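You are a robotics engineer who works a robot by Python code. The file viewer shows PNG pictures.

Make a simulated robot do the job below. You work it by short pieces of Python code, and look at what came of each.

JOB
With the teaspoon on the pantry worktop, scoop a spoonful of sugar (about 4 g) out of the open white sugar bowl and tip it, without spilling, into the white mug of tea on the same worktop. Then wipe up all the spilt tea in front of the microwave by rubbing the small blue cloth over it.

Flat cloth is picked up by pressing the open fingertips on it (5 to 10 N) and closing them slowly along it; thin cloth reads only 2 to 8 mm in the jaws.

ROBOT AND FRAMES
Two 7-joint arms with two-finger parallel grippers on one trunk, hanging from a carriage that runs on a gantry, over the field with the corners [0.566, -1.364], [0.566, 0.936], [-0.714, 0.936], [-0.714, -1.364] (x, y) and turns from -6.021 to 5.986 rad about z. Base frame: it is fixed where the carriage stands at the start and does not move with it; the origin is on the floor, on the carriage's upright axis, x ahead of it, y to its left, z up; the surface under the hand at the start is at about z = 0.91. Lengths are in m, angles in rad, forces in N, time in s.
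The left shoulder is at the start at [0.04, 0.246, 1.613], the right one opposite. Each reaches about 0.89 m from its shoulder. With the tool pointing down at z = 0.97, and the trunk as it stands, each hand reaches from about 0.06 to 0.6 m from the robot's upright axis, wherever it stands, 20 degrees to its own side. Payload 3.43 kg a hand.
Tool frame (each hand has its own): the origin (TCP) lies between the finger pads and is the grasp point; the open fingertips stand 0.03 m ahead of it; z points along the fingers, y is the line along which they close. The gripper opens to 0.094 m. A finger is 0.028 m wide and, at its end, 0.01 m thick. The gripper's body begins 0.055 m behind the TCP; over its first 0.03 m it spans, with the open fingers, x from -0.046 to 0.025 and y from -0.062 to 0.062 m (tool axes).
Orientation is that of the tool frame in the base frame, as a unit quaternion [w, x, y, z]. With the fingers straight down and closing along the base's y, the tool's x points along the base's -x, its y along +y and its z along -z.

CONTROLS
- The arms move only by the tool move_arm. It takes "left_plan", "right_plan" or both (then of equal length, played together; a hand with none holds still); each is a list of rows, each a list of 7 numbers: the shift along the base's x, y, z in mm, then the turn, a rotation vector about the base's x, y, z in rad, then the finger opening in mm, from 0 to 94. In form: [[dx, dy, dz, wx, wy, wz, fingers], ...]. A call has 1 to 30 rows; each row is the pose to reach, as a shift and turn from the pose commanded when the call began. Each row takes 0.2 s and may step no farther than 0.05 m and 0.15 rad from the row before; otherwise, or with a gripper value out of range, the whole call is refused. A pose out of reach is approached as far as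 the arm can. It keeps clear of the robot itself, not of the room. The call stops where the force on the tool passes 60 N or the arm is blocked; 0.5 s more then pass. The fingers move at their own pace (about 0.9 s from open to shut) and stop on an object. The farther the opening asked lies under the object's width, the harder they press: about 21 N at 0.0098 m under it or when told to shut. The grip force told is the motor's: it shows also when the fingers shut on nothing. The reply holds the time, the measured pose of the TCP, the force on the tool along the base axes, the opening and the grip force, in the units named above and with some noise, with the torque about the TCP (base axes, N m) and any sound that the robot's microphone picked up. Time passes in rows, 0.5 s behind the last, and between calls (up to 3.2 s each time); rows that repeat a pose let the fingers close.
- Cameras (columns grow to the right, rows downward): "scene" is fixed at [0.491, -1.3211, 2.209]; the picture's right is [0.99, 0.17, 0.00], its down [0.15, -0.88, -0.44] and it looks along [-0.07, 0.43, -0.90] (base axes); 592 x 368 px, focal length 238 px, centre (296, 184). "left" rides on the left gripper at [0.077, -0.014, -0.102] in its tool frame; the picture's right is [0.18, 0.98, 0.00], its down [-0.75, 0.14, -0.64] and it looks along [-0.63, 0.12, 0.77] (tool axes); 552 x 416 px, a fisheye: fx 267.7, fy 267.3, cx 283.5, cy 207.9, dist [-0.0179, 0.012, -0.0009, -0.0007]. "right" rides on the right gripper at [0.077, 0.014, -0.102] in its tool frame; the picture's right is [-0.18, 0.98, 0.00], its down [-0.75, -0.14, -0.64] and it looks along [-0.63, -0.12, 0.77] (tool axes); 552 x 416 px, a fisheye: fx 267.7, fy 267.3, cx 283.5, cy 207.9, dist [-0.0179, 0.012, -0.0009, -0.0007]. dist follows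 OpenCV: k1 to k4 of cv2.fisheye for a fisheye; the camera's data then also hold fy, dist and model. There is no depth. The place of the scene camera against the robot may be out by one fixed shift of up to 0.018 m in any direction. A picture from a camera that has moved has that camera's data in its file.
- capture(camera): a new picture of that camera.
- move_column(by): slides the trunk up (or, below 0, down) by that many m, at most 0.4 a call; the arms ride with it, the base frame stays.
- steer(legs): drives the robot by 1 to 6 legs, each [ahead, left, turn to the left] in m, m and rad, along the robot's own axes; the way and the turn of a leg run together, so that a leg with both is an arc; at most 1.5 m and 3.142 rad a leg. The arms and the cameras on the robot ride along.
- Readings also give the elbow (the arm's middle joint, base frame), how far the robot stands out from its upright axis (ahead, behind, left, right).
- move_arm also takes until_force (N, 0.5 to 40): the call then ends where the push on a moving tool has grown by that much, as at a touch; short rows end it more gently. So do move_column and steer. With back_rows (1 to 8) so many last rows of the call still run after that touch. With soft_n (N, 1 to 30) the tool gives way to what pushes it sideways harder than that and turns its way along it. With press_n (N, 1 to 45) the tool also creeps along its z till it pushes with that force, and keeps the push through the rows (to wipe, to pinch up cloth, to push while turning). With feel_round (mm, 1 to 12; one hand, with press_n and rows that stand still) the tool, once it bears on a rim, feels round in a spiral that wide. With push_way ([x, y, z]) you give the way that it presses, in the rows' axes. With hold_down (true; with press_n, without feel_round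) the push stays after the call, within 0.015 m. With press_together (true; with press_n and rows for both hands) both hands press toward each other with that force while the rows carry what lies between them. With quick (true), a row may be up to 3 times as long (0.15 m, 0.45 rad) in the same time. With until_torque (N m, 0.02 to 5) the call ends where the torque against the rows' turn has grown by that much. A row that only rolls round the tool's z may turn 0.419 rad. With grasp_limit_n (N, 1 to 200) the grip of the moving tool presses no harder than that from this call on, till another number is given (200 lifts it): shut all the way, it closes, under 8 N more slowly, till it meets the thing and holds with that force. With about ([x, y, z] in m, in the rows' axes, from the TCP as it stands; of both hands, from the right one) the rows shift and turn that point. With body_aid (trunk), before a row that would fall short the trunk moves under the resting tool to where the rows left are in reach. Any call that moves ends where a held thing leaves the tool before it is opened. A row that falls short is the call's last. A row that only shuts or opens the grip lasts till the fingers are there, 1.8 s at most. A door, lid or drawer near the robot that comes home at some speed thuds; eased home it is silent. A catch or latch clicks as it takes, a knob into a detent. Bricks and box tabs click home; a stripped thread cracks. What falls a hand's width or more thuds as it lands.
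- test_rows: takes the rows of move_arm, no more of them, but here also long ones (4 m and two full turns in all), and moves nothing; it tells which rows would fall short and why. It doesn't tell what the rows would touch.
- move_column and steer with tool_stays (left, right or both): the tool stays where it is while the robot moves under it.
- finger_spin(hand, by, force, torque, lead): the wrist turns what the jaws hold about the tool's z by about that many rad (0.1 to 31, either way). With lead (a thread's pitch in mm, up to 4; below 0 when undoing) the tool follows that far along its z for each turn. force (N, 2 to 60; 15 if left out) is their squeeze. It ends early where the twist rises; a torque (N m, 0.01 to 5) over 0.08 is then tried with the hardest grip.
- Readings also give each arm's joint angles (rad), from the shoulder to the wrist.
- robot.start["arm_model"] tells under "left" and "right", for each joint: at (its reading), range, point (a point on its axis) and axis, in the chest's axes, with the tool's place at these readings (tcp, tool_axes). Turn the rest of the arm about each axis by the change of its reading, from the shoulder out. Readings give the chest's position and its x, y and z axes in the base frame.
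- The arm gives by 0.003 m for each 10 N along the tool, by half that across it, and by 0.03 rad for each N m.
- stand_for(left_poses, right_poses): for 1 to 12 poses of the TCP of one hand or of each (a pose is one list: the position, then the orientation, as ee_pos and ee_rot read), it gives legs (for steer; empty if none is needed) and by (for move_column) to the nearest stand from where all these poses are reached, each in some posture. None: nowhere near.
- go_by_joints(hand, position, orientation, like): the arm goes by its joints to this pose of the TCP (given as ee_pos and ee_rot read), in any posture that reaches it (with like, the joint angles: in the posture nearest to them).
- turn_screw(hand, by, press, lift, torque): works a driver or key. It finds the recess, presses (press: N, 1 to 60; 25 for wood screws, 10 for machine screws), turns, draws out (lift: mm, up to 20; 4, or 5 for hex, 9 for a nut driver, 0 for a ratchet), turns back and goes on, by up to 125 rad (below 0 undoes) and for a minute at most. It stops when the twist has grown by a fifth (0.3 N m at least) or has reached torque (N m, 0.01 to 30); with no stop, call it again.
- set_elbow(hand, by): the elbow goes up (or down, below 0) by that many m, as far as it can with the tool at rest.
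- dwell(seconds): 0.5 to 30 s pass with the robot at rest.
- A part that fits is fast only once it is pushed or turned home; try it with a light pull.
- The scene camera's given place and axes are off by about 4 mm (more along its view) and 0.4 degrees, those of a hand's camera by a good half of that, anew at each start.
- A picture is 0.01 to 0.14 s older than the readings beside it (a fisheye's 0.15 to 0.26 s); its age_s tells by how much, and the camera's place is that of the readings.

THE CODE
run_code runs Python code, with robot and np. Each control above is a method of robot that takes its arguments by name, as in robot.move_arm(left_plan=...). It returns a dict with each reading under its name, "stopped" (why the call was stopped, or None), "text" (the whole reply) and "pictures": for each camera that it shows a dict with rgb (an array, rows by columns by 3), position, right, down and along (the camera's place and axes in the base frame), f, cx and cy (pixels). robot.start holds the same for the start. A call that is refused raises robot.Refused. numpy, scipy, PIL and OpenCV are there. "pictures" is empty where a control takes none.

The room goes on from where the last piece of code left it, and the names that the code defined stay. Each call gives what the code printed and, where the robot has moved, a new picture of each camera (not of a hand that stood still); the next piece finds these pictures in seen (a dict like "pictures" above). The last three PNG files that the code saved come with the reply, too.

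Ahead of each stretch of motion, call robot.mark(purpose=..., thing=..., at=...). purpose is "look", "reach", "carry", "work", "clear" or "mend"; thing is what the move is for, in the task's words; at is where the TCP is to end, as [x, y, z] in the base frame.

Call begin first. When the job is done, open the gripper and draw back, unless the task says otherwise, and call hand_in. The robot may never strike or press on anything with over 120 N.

Request:
begin()

```text
The code runs in /workdir/runs/start0.
time_s: 0.0
left_ee_pos: [0.4116, 0.2122, 1.1155]
left_ee_rot: [0.0, 0.0, 1.0, 0.0]
left_force: [0.3, -0.3, -0.2]
left_moment: [0.01, 0.0, -0.01]
left_finger_gap: 0.0941
left_finger_force: 0.1
left_joint angles: [-0.052, 0.021, -0.119, 1.801, 0.079, -1.747, 0.044]
left_elbow: [0.0528, 0.2501, 1.2716]
right_ee_pos: [0.4632, -0.5416, 1.1482]
right_ee_rot: [0.0, 0.001, 1.0, 0.0]
right_force: [1.1, 0.9, -0.3]
right_moment: [0.0, 0.02, 0.0]
right_finger_gap: 0.094
right_finger_force: 0.1
right_joint angles: [0.318, 0.216, 0.569, 1.351, 0.019, -1.731, -0.623]
right_elbow: [0.1669, -0.3341, 1.3122]
trunk travel left (down, up): [-0.766, 0.015]
robot x, y, heading: [0.0013, -0.0008, 0.001]
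stands out: [0.518, 0.094, 0.306, 0.604]
chest position: [0.0008, 0.0002, 1.6131]
chest axes: [[1.0, 0.0, 0.0], [0.0, 1.0, 0.0], [0.0, 0.0, 1.0]]
at 0 s; pictures: scene, right, left
```

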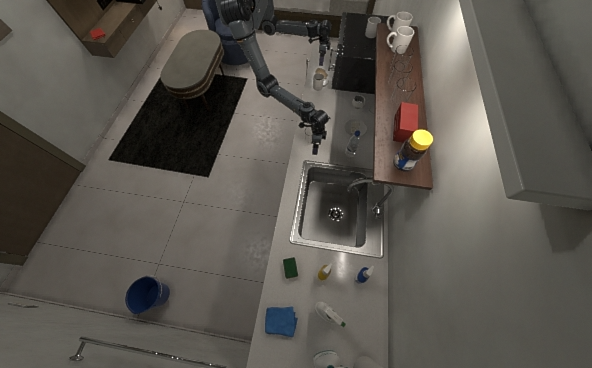

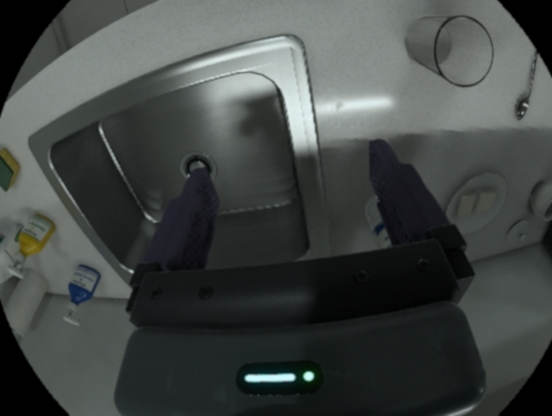

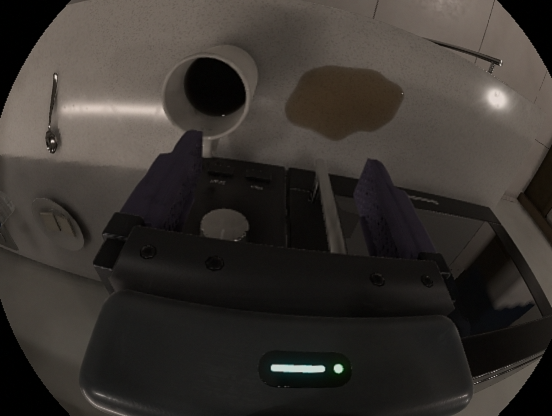

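```python
import numpy as np, cv2
from PIL import Image
S=robot.start
print(S.keys())
for k,p in S['pictures'].items():
    print(k,{a:(b if a!='rgb' else b.shape) for a,b in p.items()})
print(S['arm_model'])
def crop(p,x0,y0,x1,y1,s,name,gain=1.0):
    im=Image.fromarray(np.clip(np.asarray(p['rgb'],float)*gain,0,255).astype(np.uint8)).crop((x0,y0,x1,y1)).resize((int((x1-x0)*s),int((y1-y0)*s)),Image.BICUBIC)
    im.save(name)
crop(S['pictures']['scene'],270,0,450,180,6,'a.png',1.4)
crop(S['pictures']['left'],0,0,552,416,2.4,'b.png',1.6)
crop(S['pictures']['right'],0,0,552,416,2.4,'c.png',1.4)
```

```text
dict_keys(['stopped', 'text', 'time_s', 'left_ee_pos', 'left_ee_rot', 'left_force', 'left_moment', 'left_finger_gap', 'left_finger_force', 'left_joint angles', 'left_elbow', 'right_ee_pos', 'right_ee_rot', 'right_force', 'right_moment', 'right_finger_gap', 'right_finger_force', 'right_joint angles', 'right_elbow', 'trunk travel left (down, up)', 'robot x, y, heading', 'stands out', 'chest position', 'chest axes', 'pictures', 'arm_model'])
scene {'position': array([ 0.491 , -1.3211,  2.209 ]), 'right': array([0.986, 0.167, 0.   ]), 'down': array([ 0.1498, -0.8849, -0.441 ]), 'along': array([-0.0736,  0.4348, -0.8975]), 'f': 238.4, 'cx': 296.0, 'cy': 184.0, 'age_s': 0.132, 'rgb': (368, 592, 3)}
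right {'position': array([ 0.3866, -0.527 ,  1.2509]), 'right': array([1.847e-01, 9.828e-01, 4.000e-04]), 'down': array([ 0.7538, -0.142 ,  0.6416]), 'along': array([ 0.6307, -0.1181, -0.767 ]), 'f': 267.7, 'cx': 283.5, 'cy': 207.9, 'fy': 267.3, 'dist': array([-0.0179,  0.012 , -0.0009, -0.0007]), 'model': 'fisheye', 'age_s': 0.195, 'rgb': (416, 552, 3)}
left {'position': array([0.3348, 0.1967, 1.2179]), 'right': array([-1.838e-01,  9.830e-01, -1.000e-04]), 'down': array([0.7539, 0.141 , 0.6416]), 'along': array([ 0.6308,  0.1178, -0.767 ]), 'f': 267.7, 'cx': 283.5, 'cy': 207.9, 'fy': 267.3, 'dist': array([-0.0179,  0.012 , -0.0009, -0.0007]), 'model': 'fisheye', 'age_s': 0.209, 'rgb': (416, 552, 3)}
{'left': {'at': [-0.05271, 0.02025, -0.11903, 1.80188, 0.07837, -1.7476, 0.04294], 'range': [[-1.15192, 2.96706], [-0.40143, 2.56563], [-2.56563, 2.56563], [0.03491, 2.51327], [-1.46608, 1.46608], [-2.00713, 2.00713], [-3.00197, 3.00197]], 'point': [[0.04, 0.1732, 0.0], [0.04, 0.2462, 0.0], [0.0346, 0.2482, -0.1015], [0.0532, 0.2493, -0.34], [0.3352, 0.2151, -0.3211], [0.4121, 0.2118, -0.3073], [0.4121, 0.2118, -0.3623]], 'axis': [[0.0, -1.0, 0.0], [0.9986, 0.0, -0.0527], [0.0527, -0.0202, 0.9984], [-0.1197, -0.9927, -0.0138], [-0.1758, 0.0075, 0.9844], [-0.0428, -0.9991, 0.0], [0.0, 0.0, 1.0]], 'slides': [False, False, False, False, False, False, False], 'tcp': [0.4121, 0.2118, -0.4973], 'tool_axes': [[-1.0, -0.0001, 0.0], [-0.0001, 1.0, 0.0], [0.0, 0.0, -1.0]]}, 'right': {'at': [0.31678, 0.21607, 0.56898, 1.35019, 0.0199, -1.73172, -0.62378], 'range': [[-1.15192, 2.96706], [-0.40143, 2.56563], [-2.56563, 2.56563], [0.03491, 2.51327], [-1.46608, 1.46608], [-2.00713, 2.00713], [-3.00197, 3.00197]], 'point': [[0.04, -0.1732, 0.0], [0.04, -0.2462, 0.0], [0.0709, -0.268, -0.0943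], [0.167, -0.3353, -0.3028], [0.4011, -0.4968, -0.2883], [0.4637, -0.5419, -0.2758], [0.4637, -0.5419, -0.3308]], 'axis': [[0.0, -1.0, 0.0], [-0.9502, 0.0, -0.3116], [0.3043, -0.2144, -0.9281], [-0.5682, -0.8229, 0.0038], [0.1297, -0.0941, -0.9871], [-0.5843, -0.8115, 0.0006], [-0.0003, -0.0005, -1.0]], 'slides': [False, False, False, False, False, False, False], 'tcp': [0.4636, -0.542, -0.4658], 'tool_axes': [[-1.0, 0.0002, 0.0003], [0.0002, 1.0, -0.0005], [-0.0003, -0.0005, -1.0]]}}
at 0 s; pictures: a.png, b.png, c.png
```

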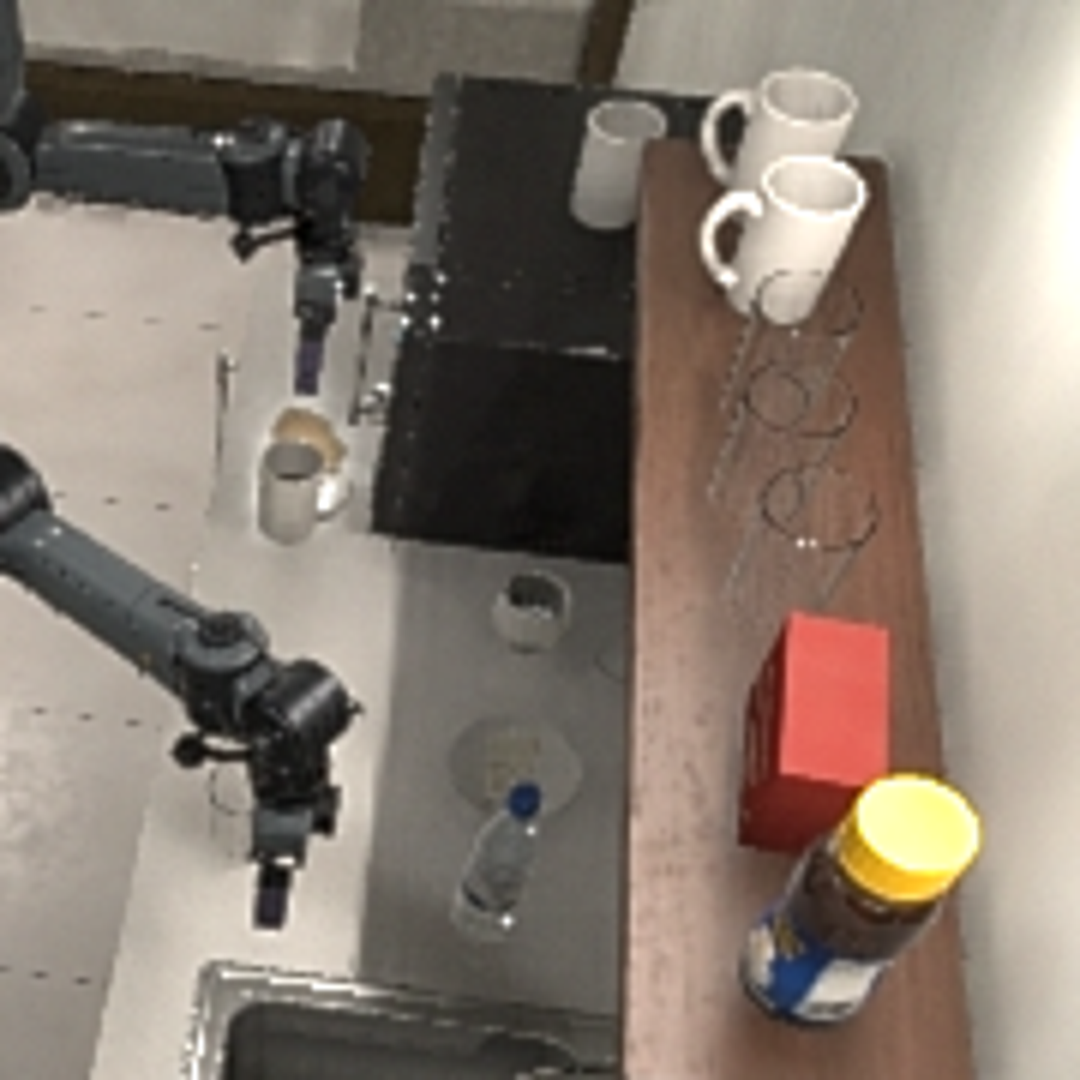

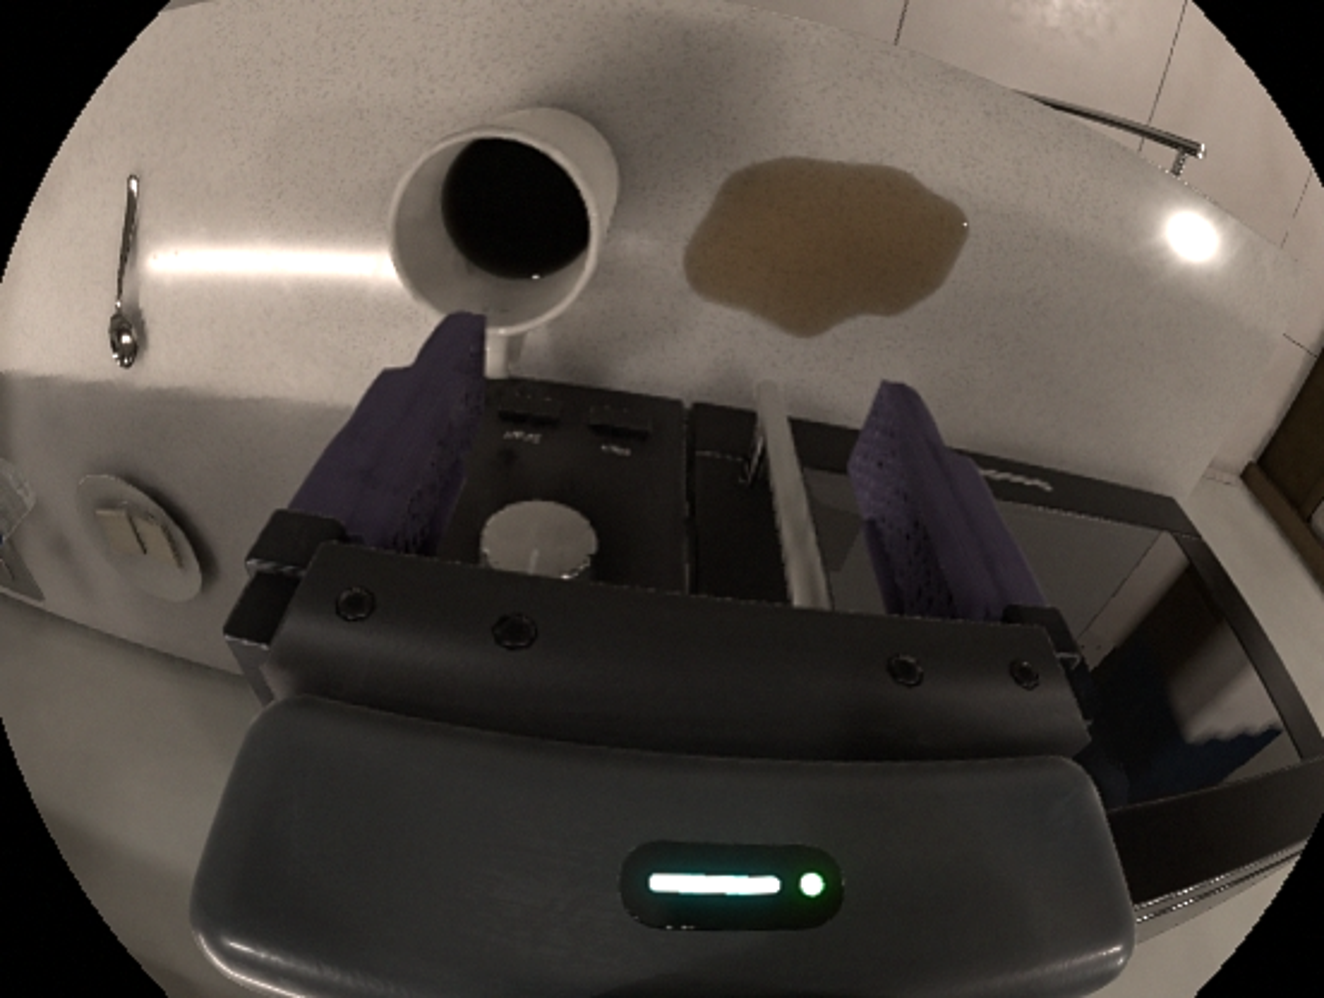

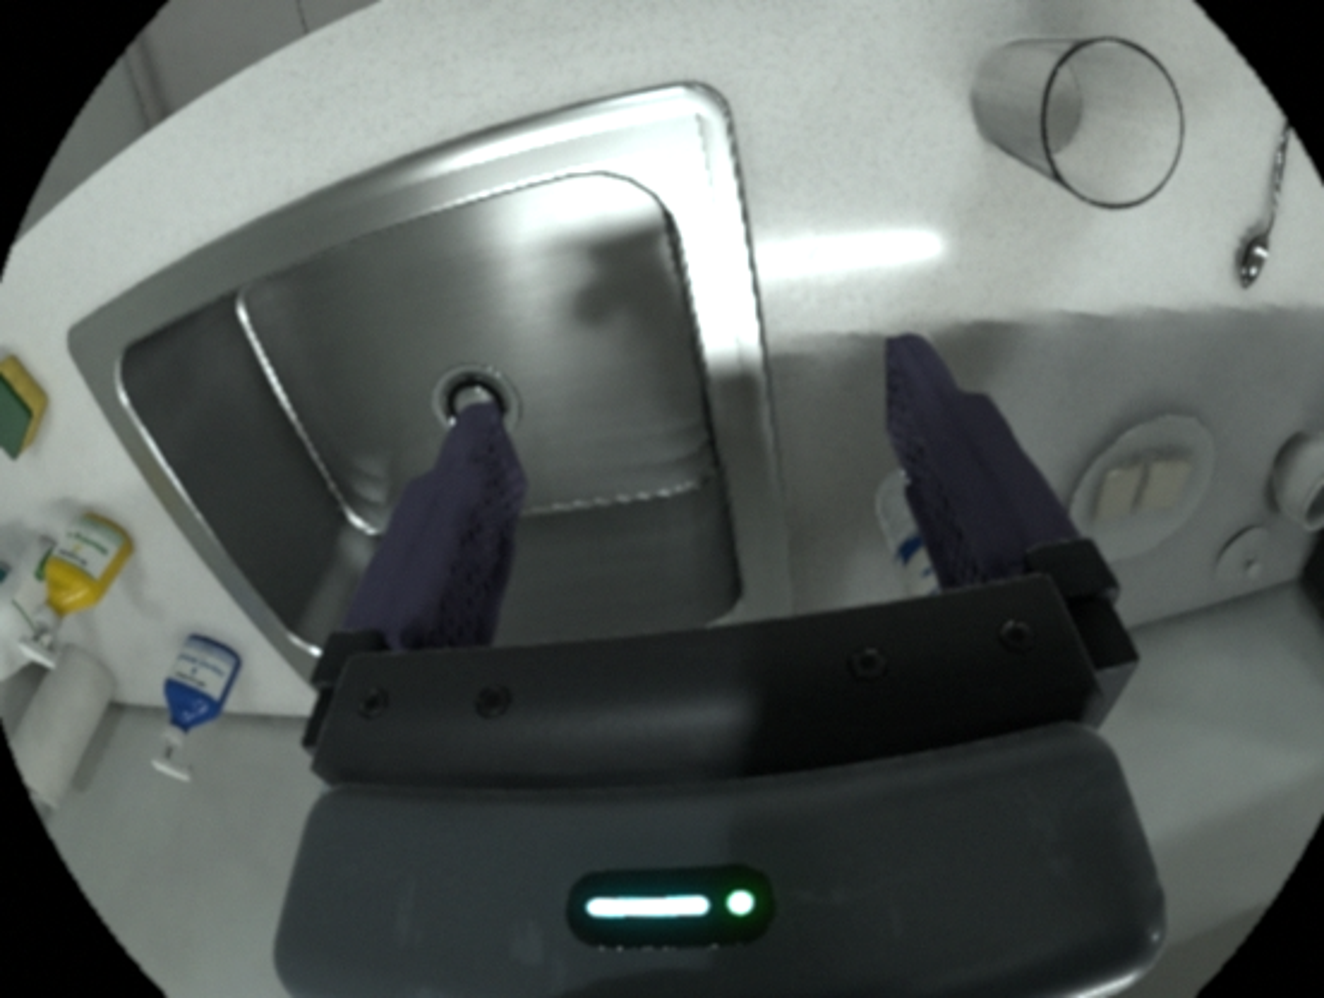

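```python
from scipy.spatial.transform import Rotation as Rot
def avgcap(cam,n=8):
    ims=[];p=None
    for i in range(n):
        r=robot.capture(camera=cam); p=dict(r['pictures'][cam]); ims.append(np.asarray(p['rgb'],float))
    p['rgb']=np.mean(ims,0); return p
def ray(p,u,v):
    if p.get('model')=='fisheye':
        x=(u-p['cx'])/p['f']; y=(v-p['cy'])/p['fy']; rd=np.hypot(x,y); th=rd; k=p['dist']
        for i in range(20):
            th=rd/(1+k[0]*th**2+k[1]*th**4+k[2]*th**6+k[3]*th**8)
        s=np.sin(th)/max(rd,1e-9); d=np.array([x*s,y*s,np.cos(th)])
    else:
        d=np.array([(u-p['cx'])/p['f'],(v-p['cy'])/p['f'],1]); d/=np.linalg.norm(d)
    return d[0]*np.array(p['right'])+d[1]*np.array(p['down'])+d[2]*np.array(p['along'])
def hit(p,u,v,z):
    d=ray(p,u,v); o=np.array(p['position']); return o+d*(z-o[2])/d[2]
def proj(p,P):
    P=np.asarray(P,float)-np.array(p['position'])
    x=P@np.array(p['right']);y=P@np.array(p['down']);z=P@np.array(p['along'])
    if p.get('model')=='fisheye':
        r=np.hypot(x,y);th=np.arctan2(r,z);k=p['dist'];td=th*(1+k[0]*th**2+k[1]*th**4+k[2]*th**6+k[3]*th**8)
        s=td/np.maximum(r,1e-9);return np.stack([p['cx']+p['f']*x*s,p['cy']+p['fy']*y*s],-1)
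    return np.stack([p['cx']+p['f']*x/z,p['cy']+p['f']*y/z],-1)
def tri(obs):
    A=np.zeros((3,3));b=np.zeros(3)
    for p,u,v in obs:
        d=ray(p,u,v);d/=np.linalg.norm(d);M=np.eye(3)-np.outer(d,d);A+=M;b+=M@np.array(p['position'])
    X=np.linalg.solve(A,b)
    return X,[np.round(proj(p,X)-[u,v],1) for p,u,v in obs]
def ortho(p,z,x0,x1,y0,y1,res,name,gain=1.0,grid=0.05):
    # picture up = +x, picture left = +y
    xs=np.arange(x1,x0,-res);ys=np.arange(y1,y0,-res)
    Y,X=np.meshgrid(ys,xs);uv=proj(p,np.stack([X,Y,np.full_like(X,z)],-1)).astype(np.float32)
    im=cv2.remap(np.asarray(p['rgb'],np.float32),uv[...,0],uv[...,1],cv2.INTER_CUBIC)
    im=np.ascontiguousarray(np.clip(im*gain,0,255).astype(np.uint8))
    if grid:
        ov=im.copy()
        for x in np.arange(np.ceil(x0/grid)*grid,x1,grid):
            r=int(round((x1-x)/res));cv2.line(ov,(0,r),(im.shape[1],r),(0,255,255),1)
        for y in np.arange(np.ceil(y0/grid)*grid,y1,grid):
            c=int(round((y1-y)/res));cv2.line(ov,(c,0),(c,im.shape[0]),(0,255,255),1)
        im=cv2.addWeighted(ov,0.25,im,0.75,0)
        for x in np.arange(np.ceil(x0/grid)*grid,x1,grid):
            r=int(round((x1-x)/res));cv2.putText(im,'%.2f'%x,(2,r-2),0,0.4,(255,255,0),1)
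        for y in np.arange(np.ceil(y0/grid)*grid,y1,grid):
            c=int(round((y1-y)/res));cv2.putText(im,'%.2f'%y,(c+2,12),0,0.4,(255,255,0),1)
    Image.fromarray(im).save(name)
    return im
sc0=avgcap('scene',12);L0=avgcap('left',10);R0=avgcap('right',10)
crop(sc0,300,55,390,160,11,'a.png',1.5)
ortho(L0,0.91,0.25,0.95,-0.45,0.55,0.0008,'b.png',1.6)
ortho(R0,0.91,0.25,0.95,-0.65,0.25,0.0008,'c.png',1.4)
```

```text
at 0 s; pictures: a.png, b.png, c.png
```

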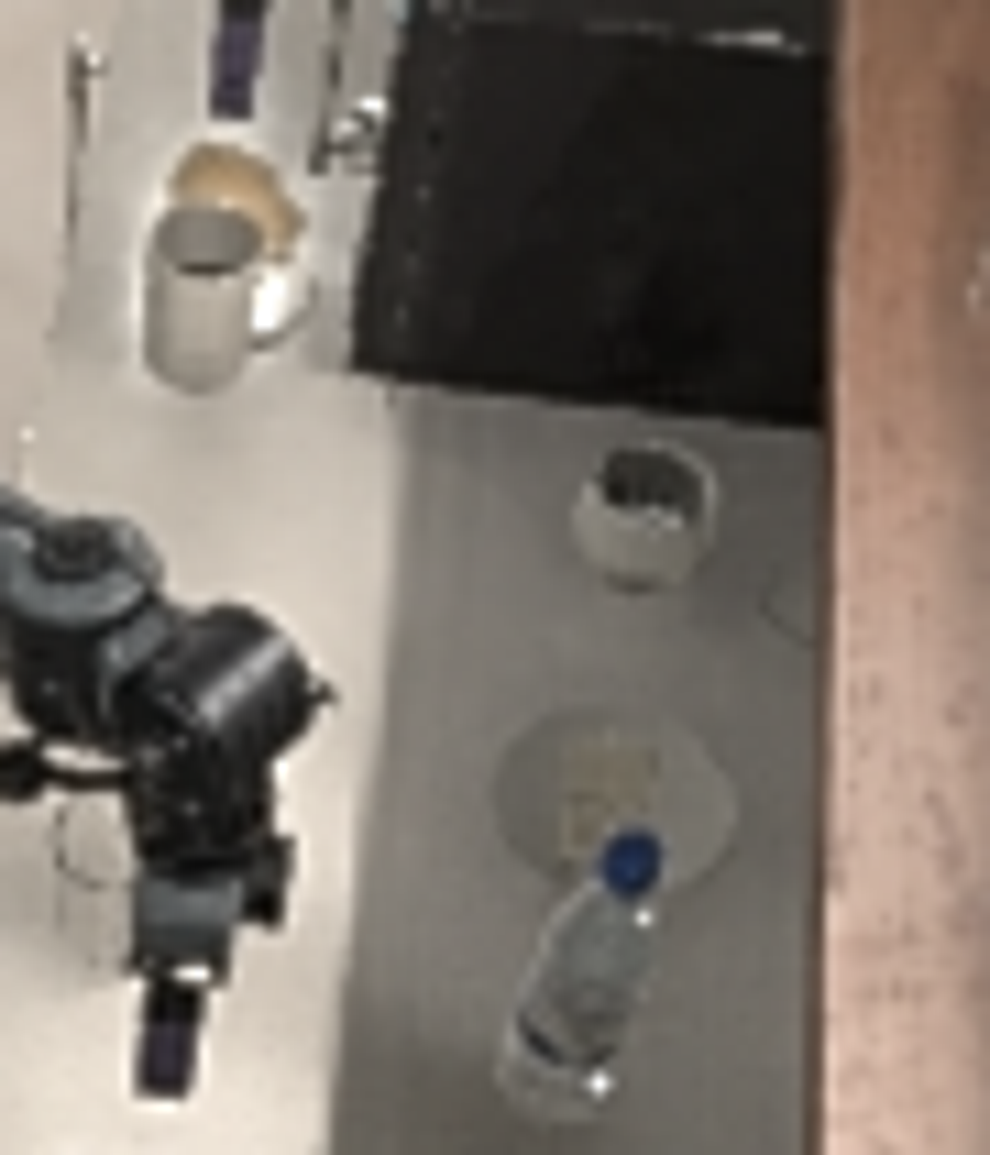

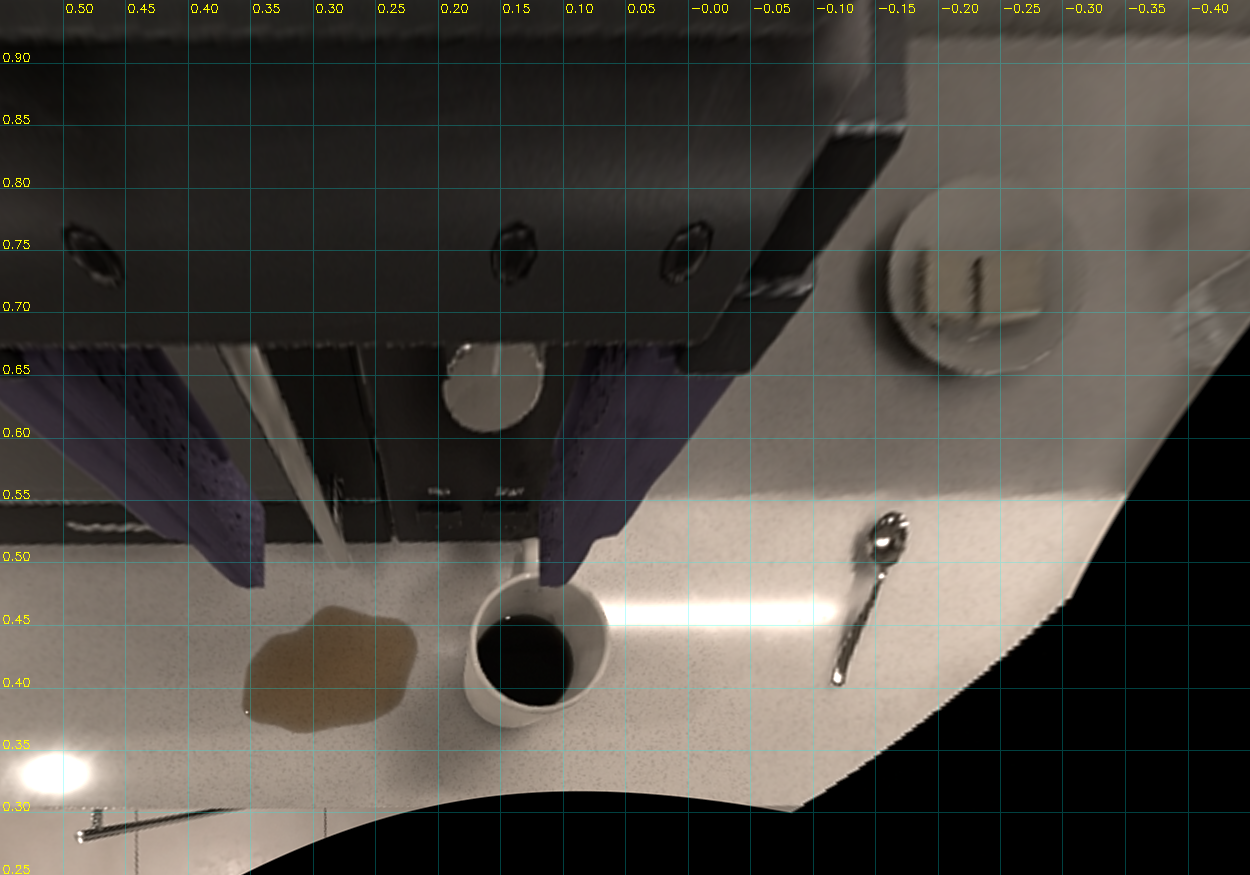

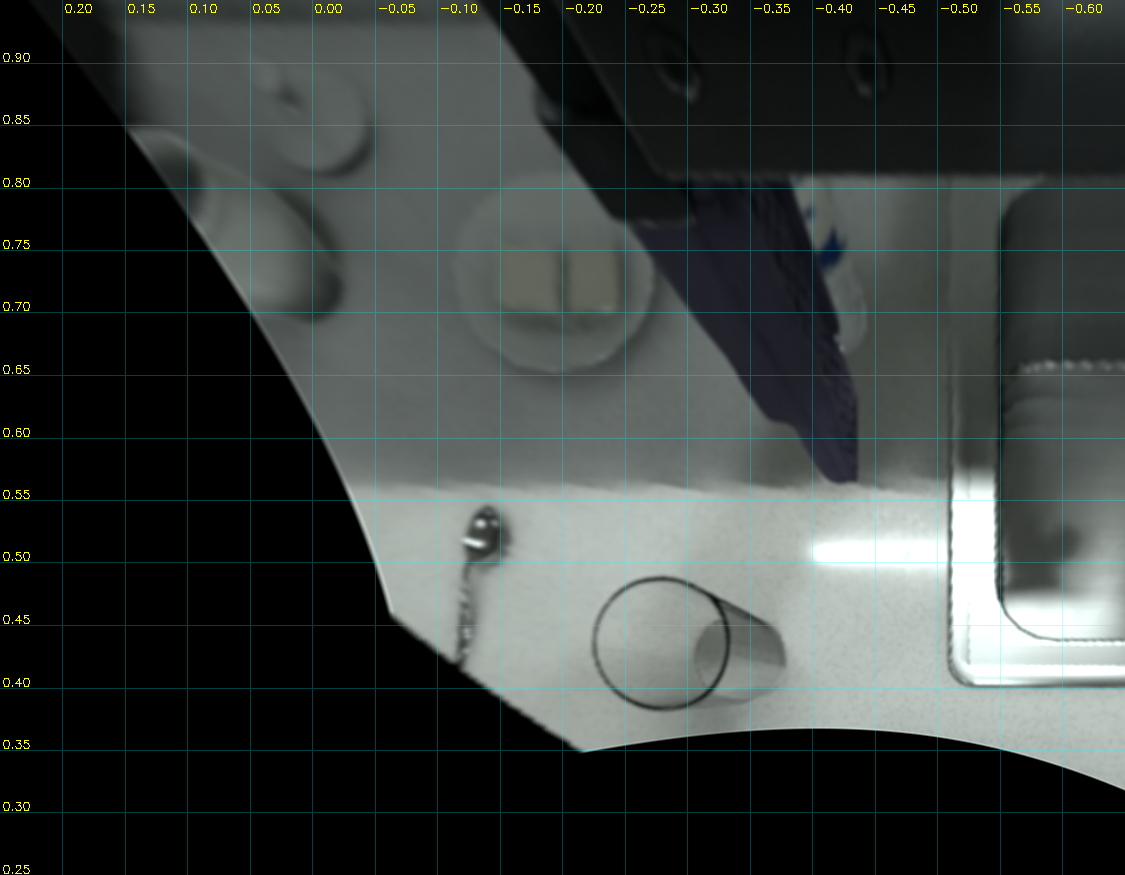

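```python
crop(L0,30,60,80,165,10,'a.png',1.6)
crop(R0,495,35,552,240,6,'b.png',1.6)
crop(sc0,240,0,480,368,4,'c.png',1.3)
```

```text
at 0 s; pictures: a.png, b.png, c.png
```

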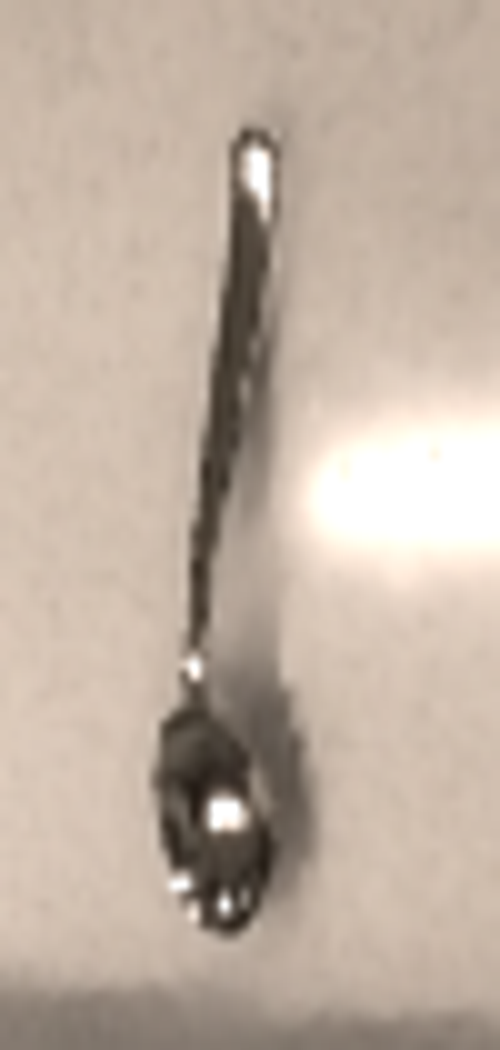

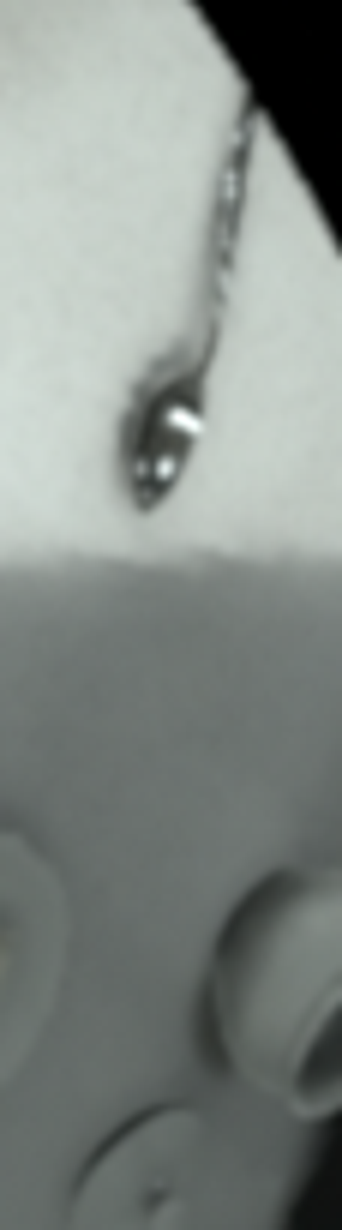

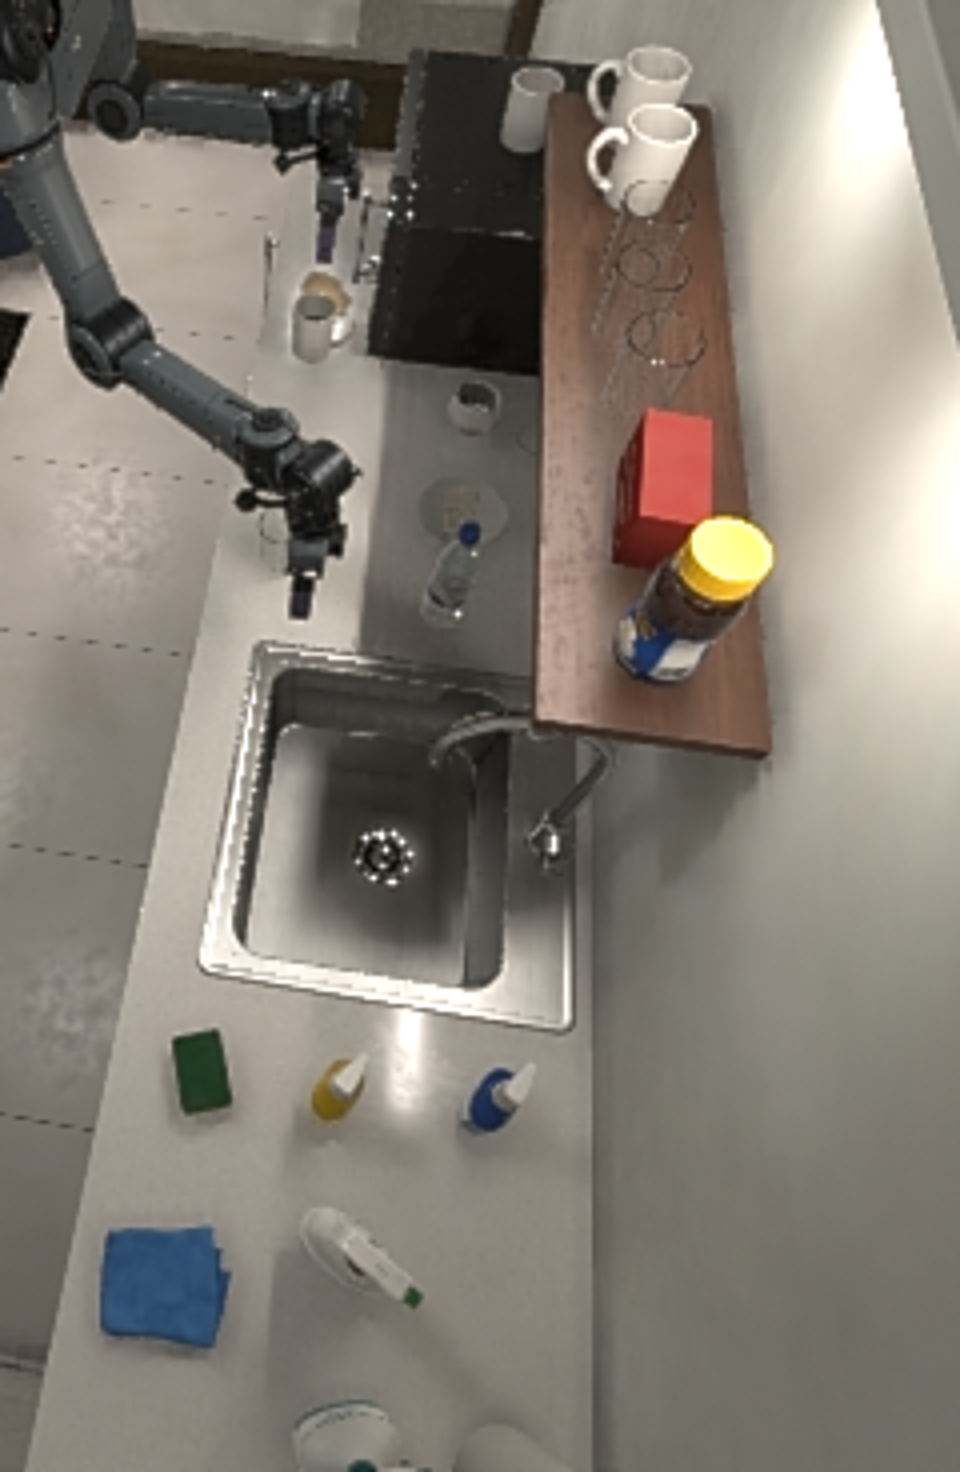

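```python
np.set_printoptions(precision=4,suppress=True)
def cp(x0,y0,s,u,v): return (x0+u/s-0.5,y0+v/s-0.5)
print('tip',tri([(L0,*cp(30,60,10,226,937)),(R0,*cp(495,35,6,145,512))]))
print('neck',tri([(L0,*cp(30,60,10,192,708)),(R0,*cp(495,35,6,197,376))]))
print('end',hit(L0,*cp(30,60,10,256,127),0.912))
# mug
print('mug rim c', tri([(L0,208,96),(sc0,*cp(300,55,11,208,238))]))
for z in (0.97,0.98,0.99):
    print('bowl rim',z,hit(sc0,*cp(300,55,11,654,478),z),hit(R0,*cp(495,35,6,312,1115),z))
# shelf
for z in (1.35,1.4,1.45,1.5,1.55):
    print(z,[hit(sc0,*cp(240,0,4,u,v),z) for u,v in ((533,720),(770,750),(550,95),(710,105))])
print('wall',hit(sc0,*cp(240,0,4,594,1100),0.91),hit(sc0,*cp(240,0,4,594,1400),0.91))
ortho(sc0,0.91,0.2,1.0,-0.6,0.7,0.001,'a.png',1.5)
ortho(sc0,0.91,0.2,1.0,-1.7,-0.5,0.001,'b.png',1.5)
```

```text
tip (array([ 0.5376, -0.1536,  0.9205]), [array([-0.1,  1.8]), array([-0.3, -1.7])])
neck (array([ 0.4941, -0.1442,  0.9231]), [array([-0. ,  2.2]), array([-0.3, -2. ])])
end [ 0.4009 -0.1171  0.912 ]
mug rim c (array([0.4052, 0.1464, 1.0043]), [array([0.2, 2.2]), array([-0.2,  0.1])])
bowl rim 0.97 [0.7137 0.0185 0.97  ] [0.7638 0.0077 0.97  ]
bowl rim 0.98 [0.7119 0.0077 0.98  ] [ 0.7503 -0.0113  0.98  ]
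bowl rim 0.99 [ 0.7101 -0.0031  0.99  ] [ 0.7369 -0.0304  0.99  ]
1.35 [array([ 0.7238, -0.833 ,  1.35  ]), array([ 0.9578, -0.8275,  1.35  ]), array([0.7206, 0.2365, 1.35  ]), array([0.956 , 0.2512, 1.35  ])]
1.4 [array([ 0.7103, -0.8614,  1.4   ]), array([ 0.9307, -0.8562,  1.4   ]), array([0.7072, 0.1458, 1.4   ]), array([0.929 , 0.1597, 1.4   ])]
1.45 [array([ 0.6967, -0.8898,  1.45  ]), array([ 0.9035, -0.8849,  1.45  ]), array([0.6939, 0.0552, 1.45  ]), array([0.9019, 0.0682, 1.45  ])]
1.5 [array([ 0.6832, -0.9182,  1.5   ]), array([ 0.8763, -0.9137,  1.5   ]), array([ 0.6805, -0.0355,  1.5   ]), array([ 0.8748, -0.0233,  1.5   ])]
1.55 [array([ 0.6696, -0.9466,  1.55  ]), array([ 0.8491, -0.9424,  1.55  ]), array([ 0.6671, -0.1262,  1.55  ]), array([ 0.8478, -0.1149,  1.55  ])]
wall [ 0.9347 -1.1219  0.91  ] [ 0.9344 -1.4453  0.91  ]
at 0 s; pictures: a.png, b.png
```

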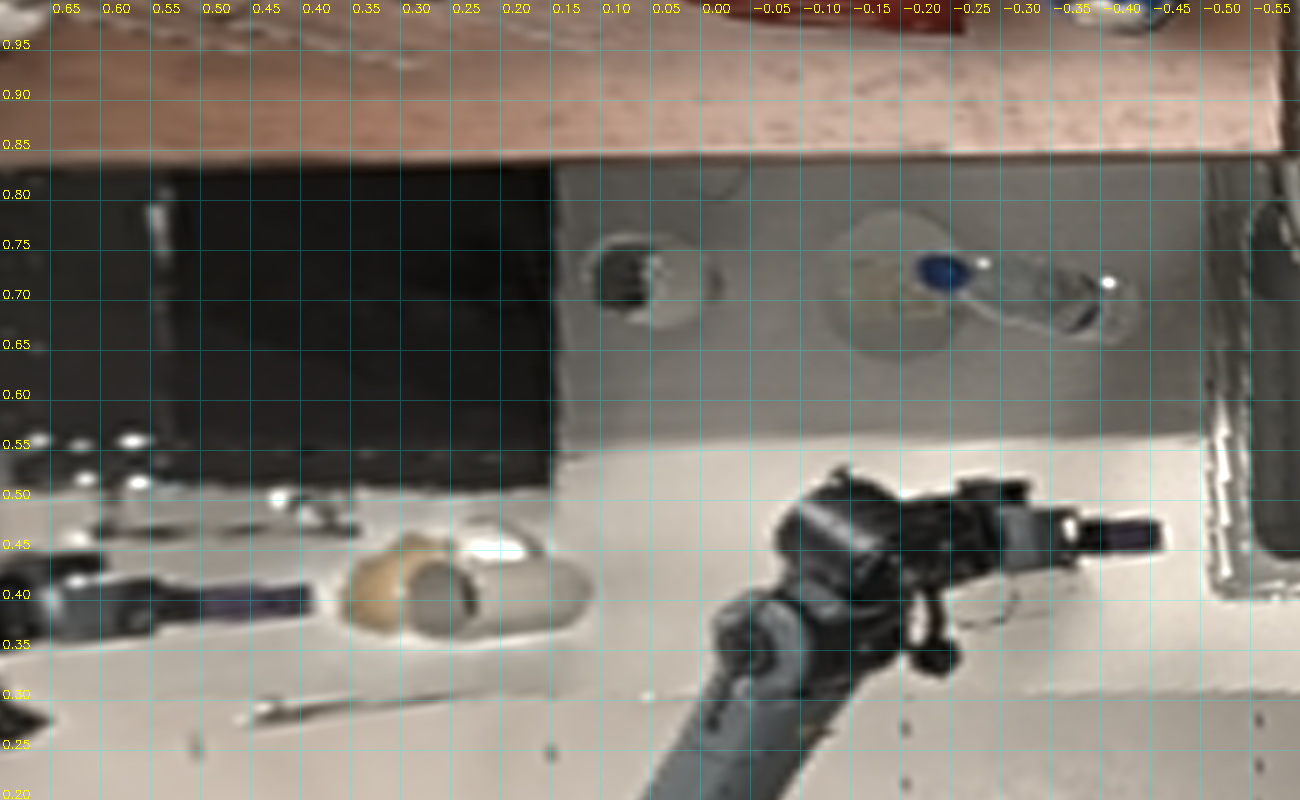

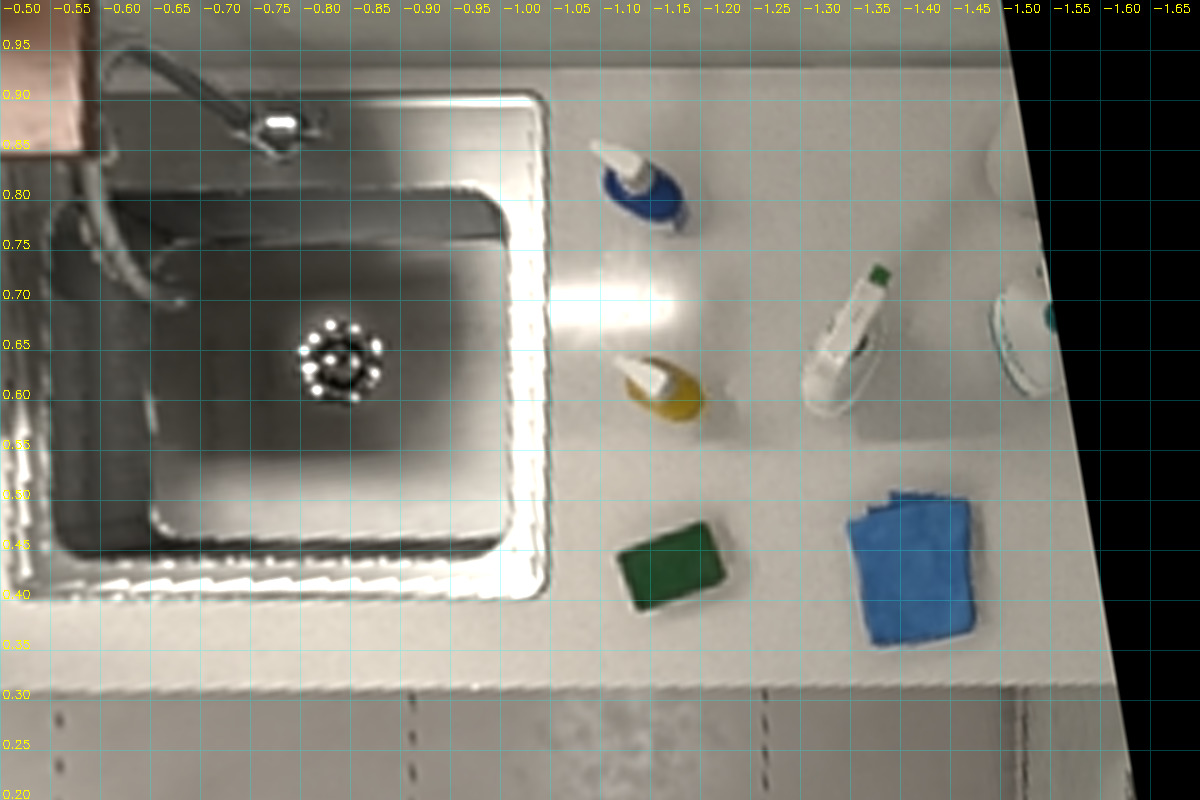

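```python
def Rq(q): return Rot.from_quat([q[1],q[2],q[3],q[0]])
def qR(R): q=R.as_quat(); return [q[3],q[0],q[1],q[2]]
def planeview(p,O,ex,ey,a0,a1,b0,b1,res,name,gain=1,grid=0.01):
    A,B=np.meshgrid(np.arange(a0,a1,res),np.arange(b0,b1,res))
    P=np.array(O)+A[...,None]*np.array(ex)+B[...,None]*np.array(ey)
    uv=proj(p,P).astype(np.float32)
    im=cv2.remap(np.asarray(p['rgb'],np.float32),uv[...,0],uv[...,1],cv2.INTER_CUBIC)
    im=np.ascontiguousarray(np.clip(im*gain,0,255).astype(np.uint8))
    if grid:
        ov=im.copy()
        for a in np.arange(np.ceil(a0/grid)*grid,a1,grid):
            c=int(round((a-a0)/res));cv2.line(ov,(c,0),(c,im.shape[0]),(0,255,255),1)
        for b in np.arange(np.ceil(b0/grid)*grid,b1,grid):
            r=int(round((b-b0)/res));cv2.line(ov,(0,r),(im.shape[1],r),(0,255,255),1)
        im=cv2.addWeighted(ov,0.25,im,0.75,0)
        for a in np.arange(np.ceil(a0/grid)*grid,a1,grid):
            c=int(round((a-a0)/res));cv2.putText(im,'%d'%round(a*1000),(c+2,12),0,0.4,(255,255,0),1)
        for b in np.arange(np.ceil(b0/grid)*grid,b1,grid):
            r=int(round((b-b0)/res));cv2.putText(im,'%d'%round(b*1000),(2,r-2),0,0.4,(255,255,0),1)
    if name: Image.fromarray(im).save(name)
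    return im
Rl=Rq(S['left_ee_rot']).as_matrix();pl=np.array(S['left_ee_pos'])
i1=planeview(L0,pl+Rl[:,1]*0.047,Rl[:,0],Rl[:,2],-0.04,0.04,-0.06,0.05,0.00015,None,3)
i2=planeview(L0,pl-Rl[:,1]*0.047,Rl[:,0],Rl[:,2],-0.04,0.04,-0.06,0.05,0.00015,None,3)
Image.fromarray(np.hstack([i1,i2])).save('a.png')
crop(sc0,285,95,340,160,16,'b.png',1.8)
crop(L0,150,30,420,180,5,'c.png',1.8)
```

```text
at 0 s; pictures: a.png, b.png, c.png
```

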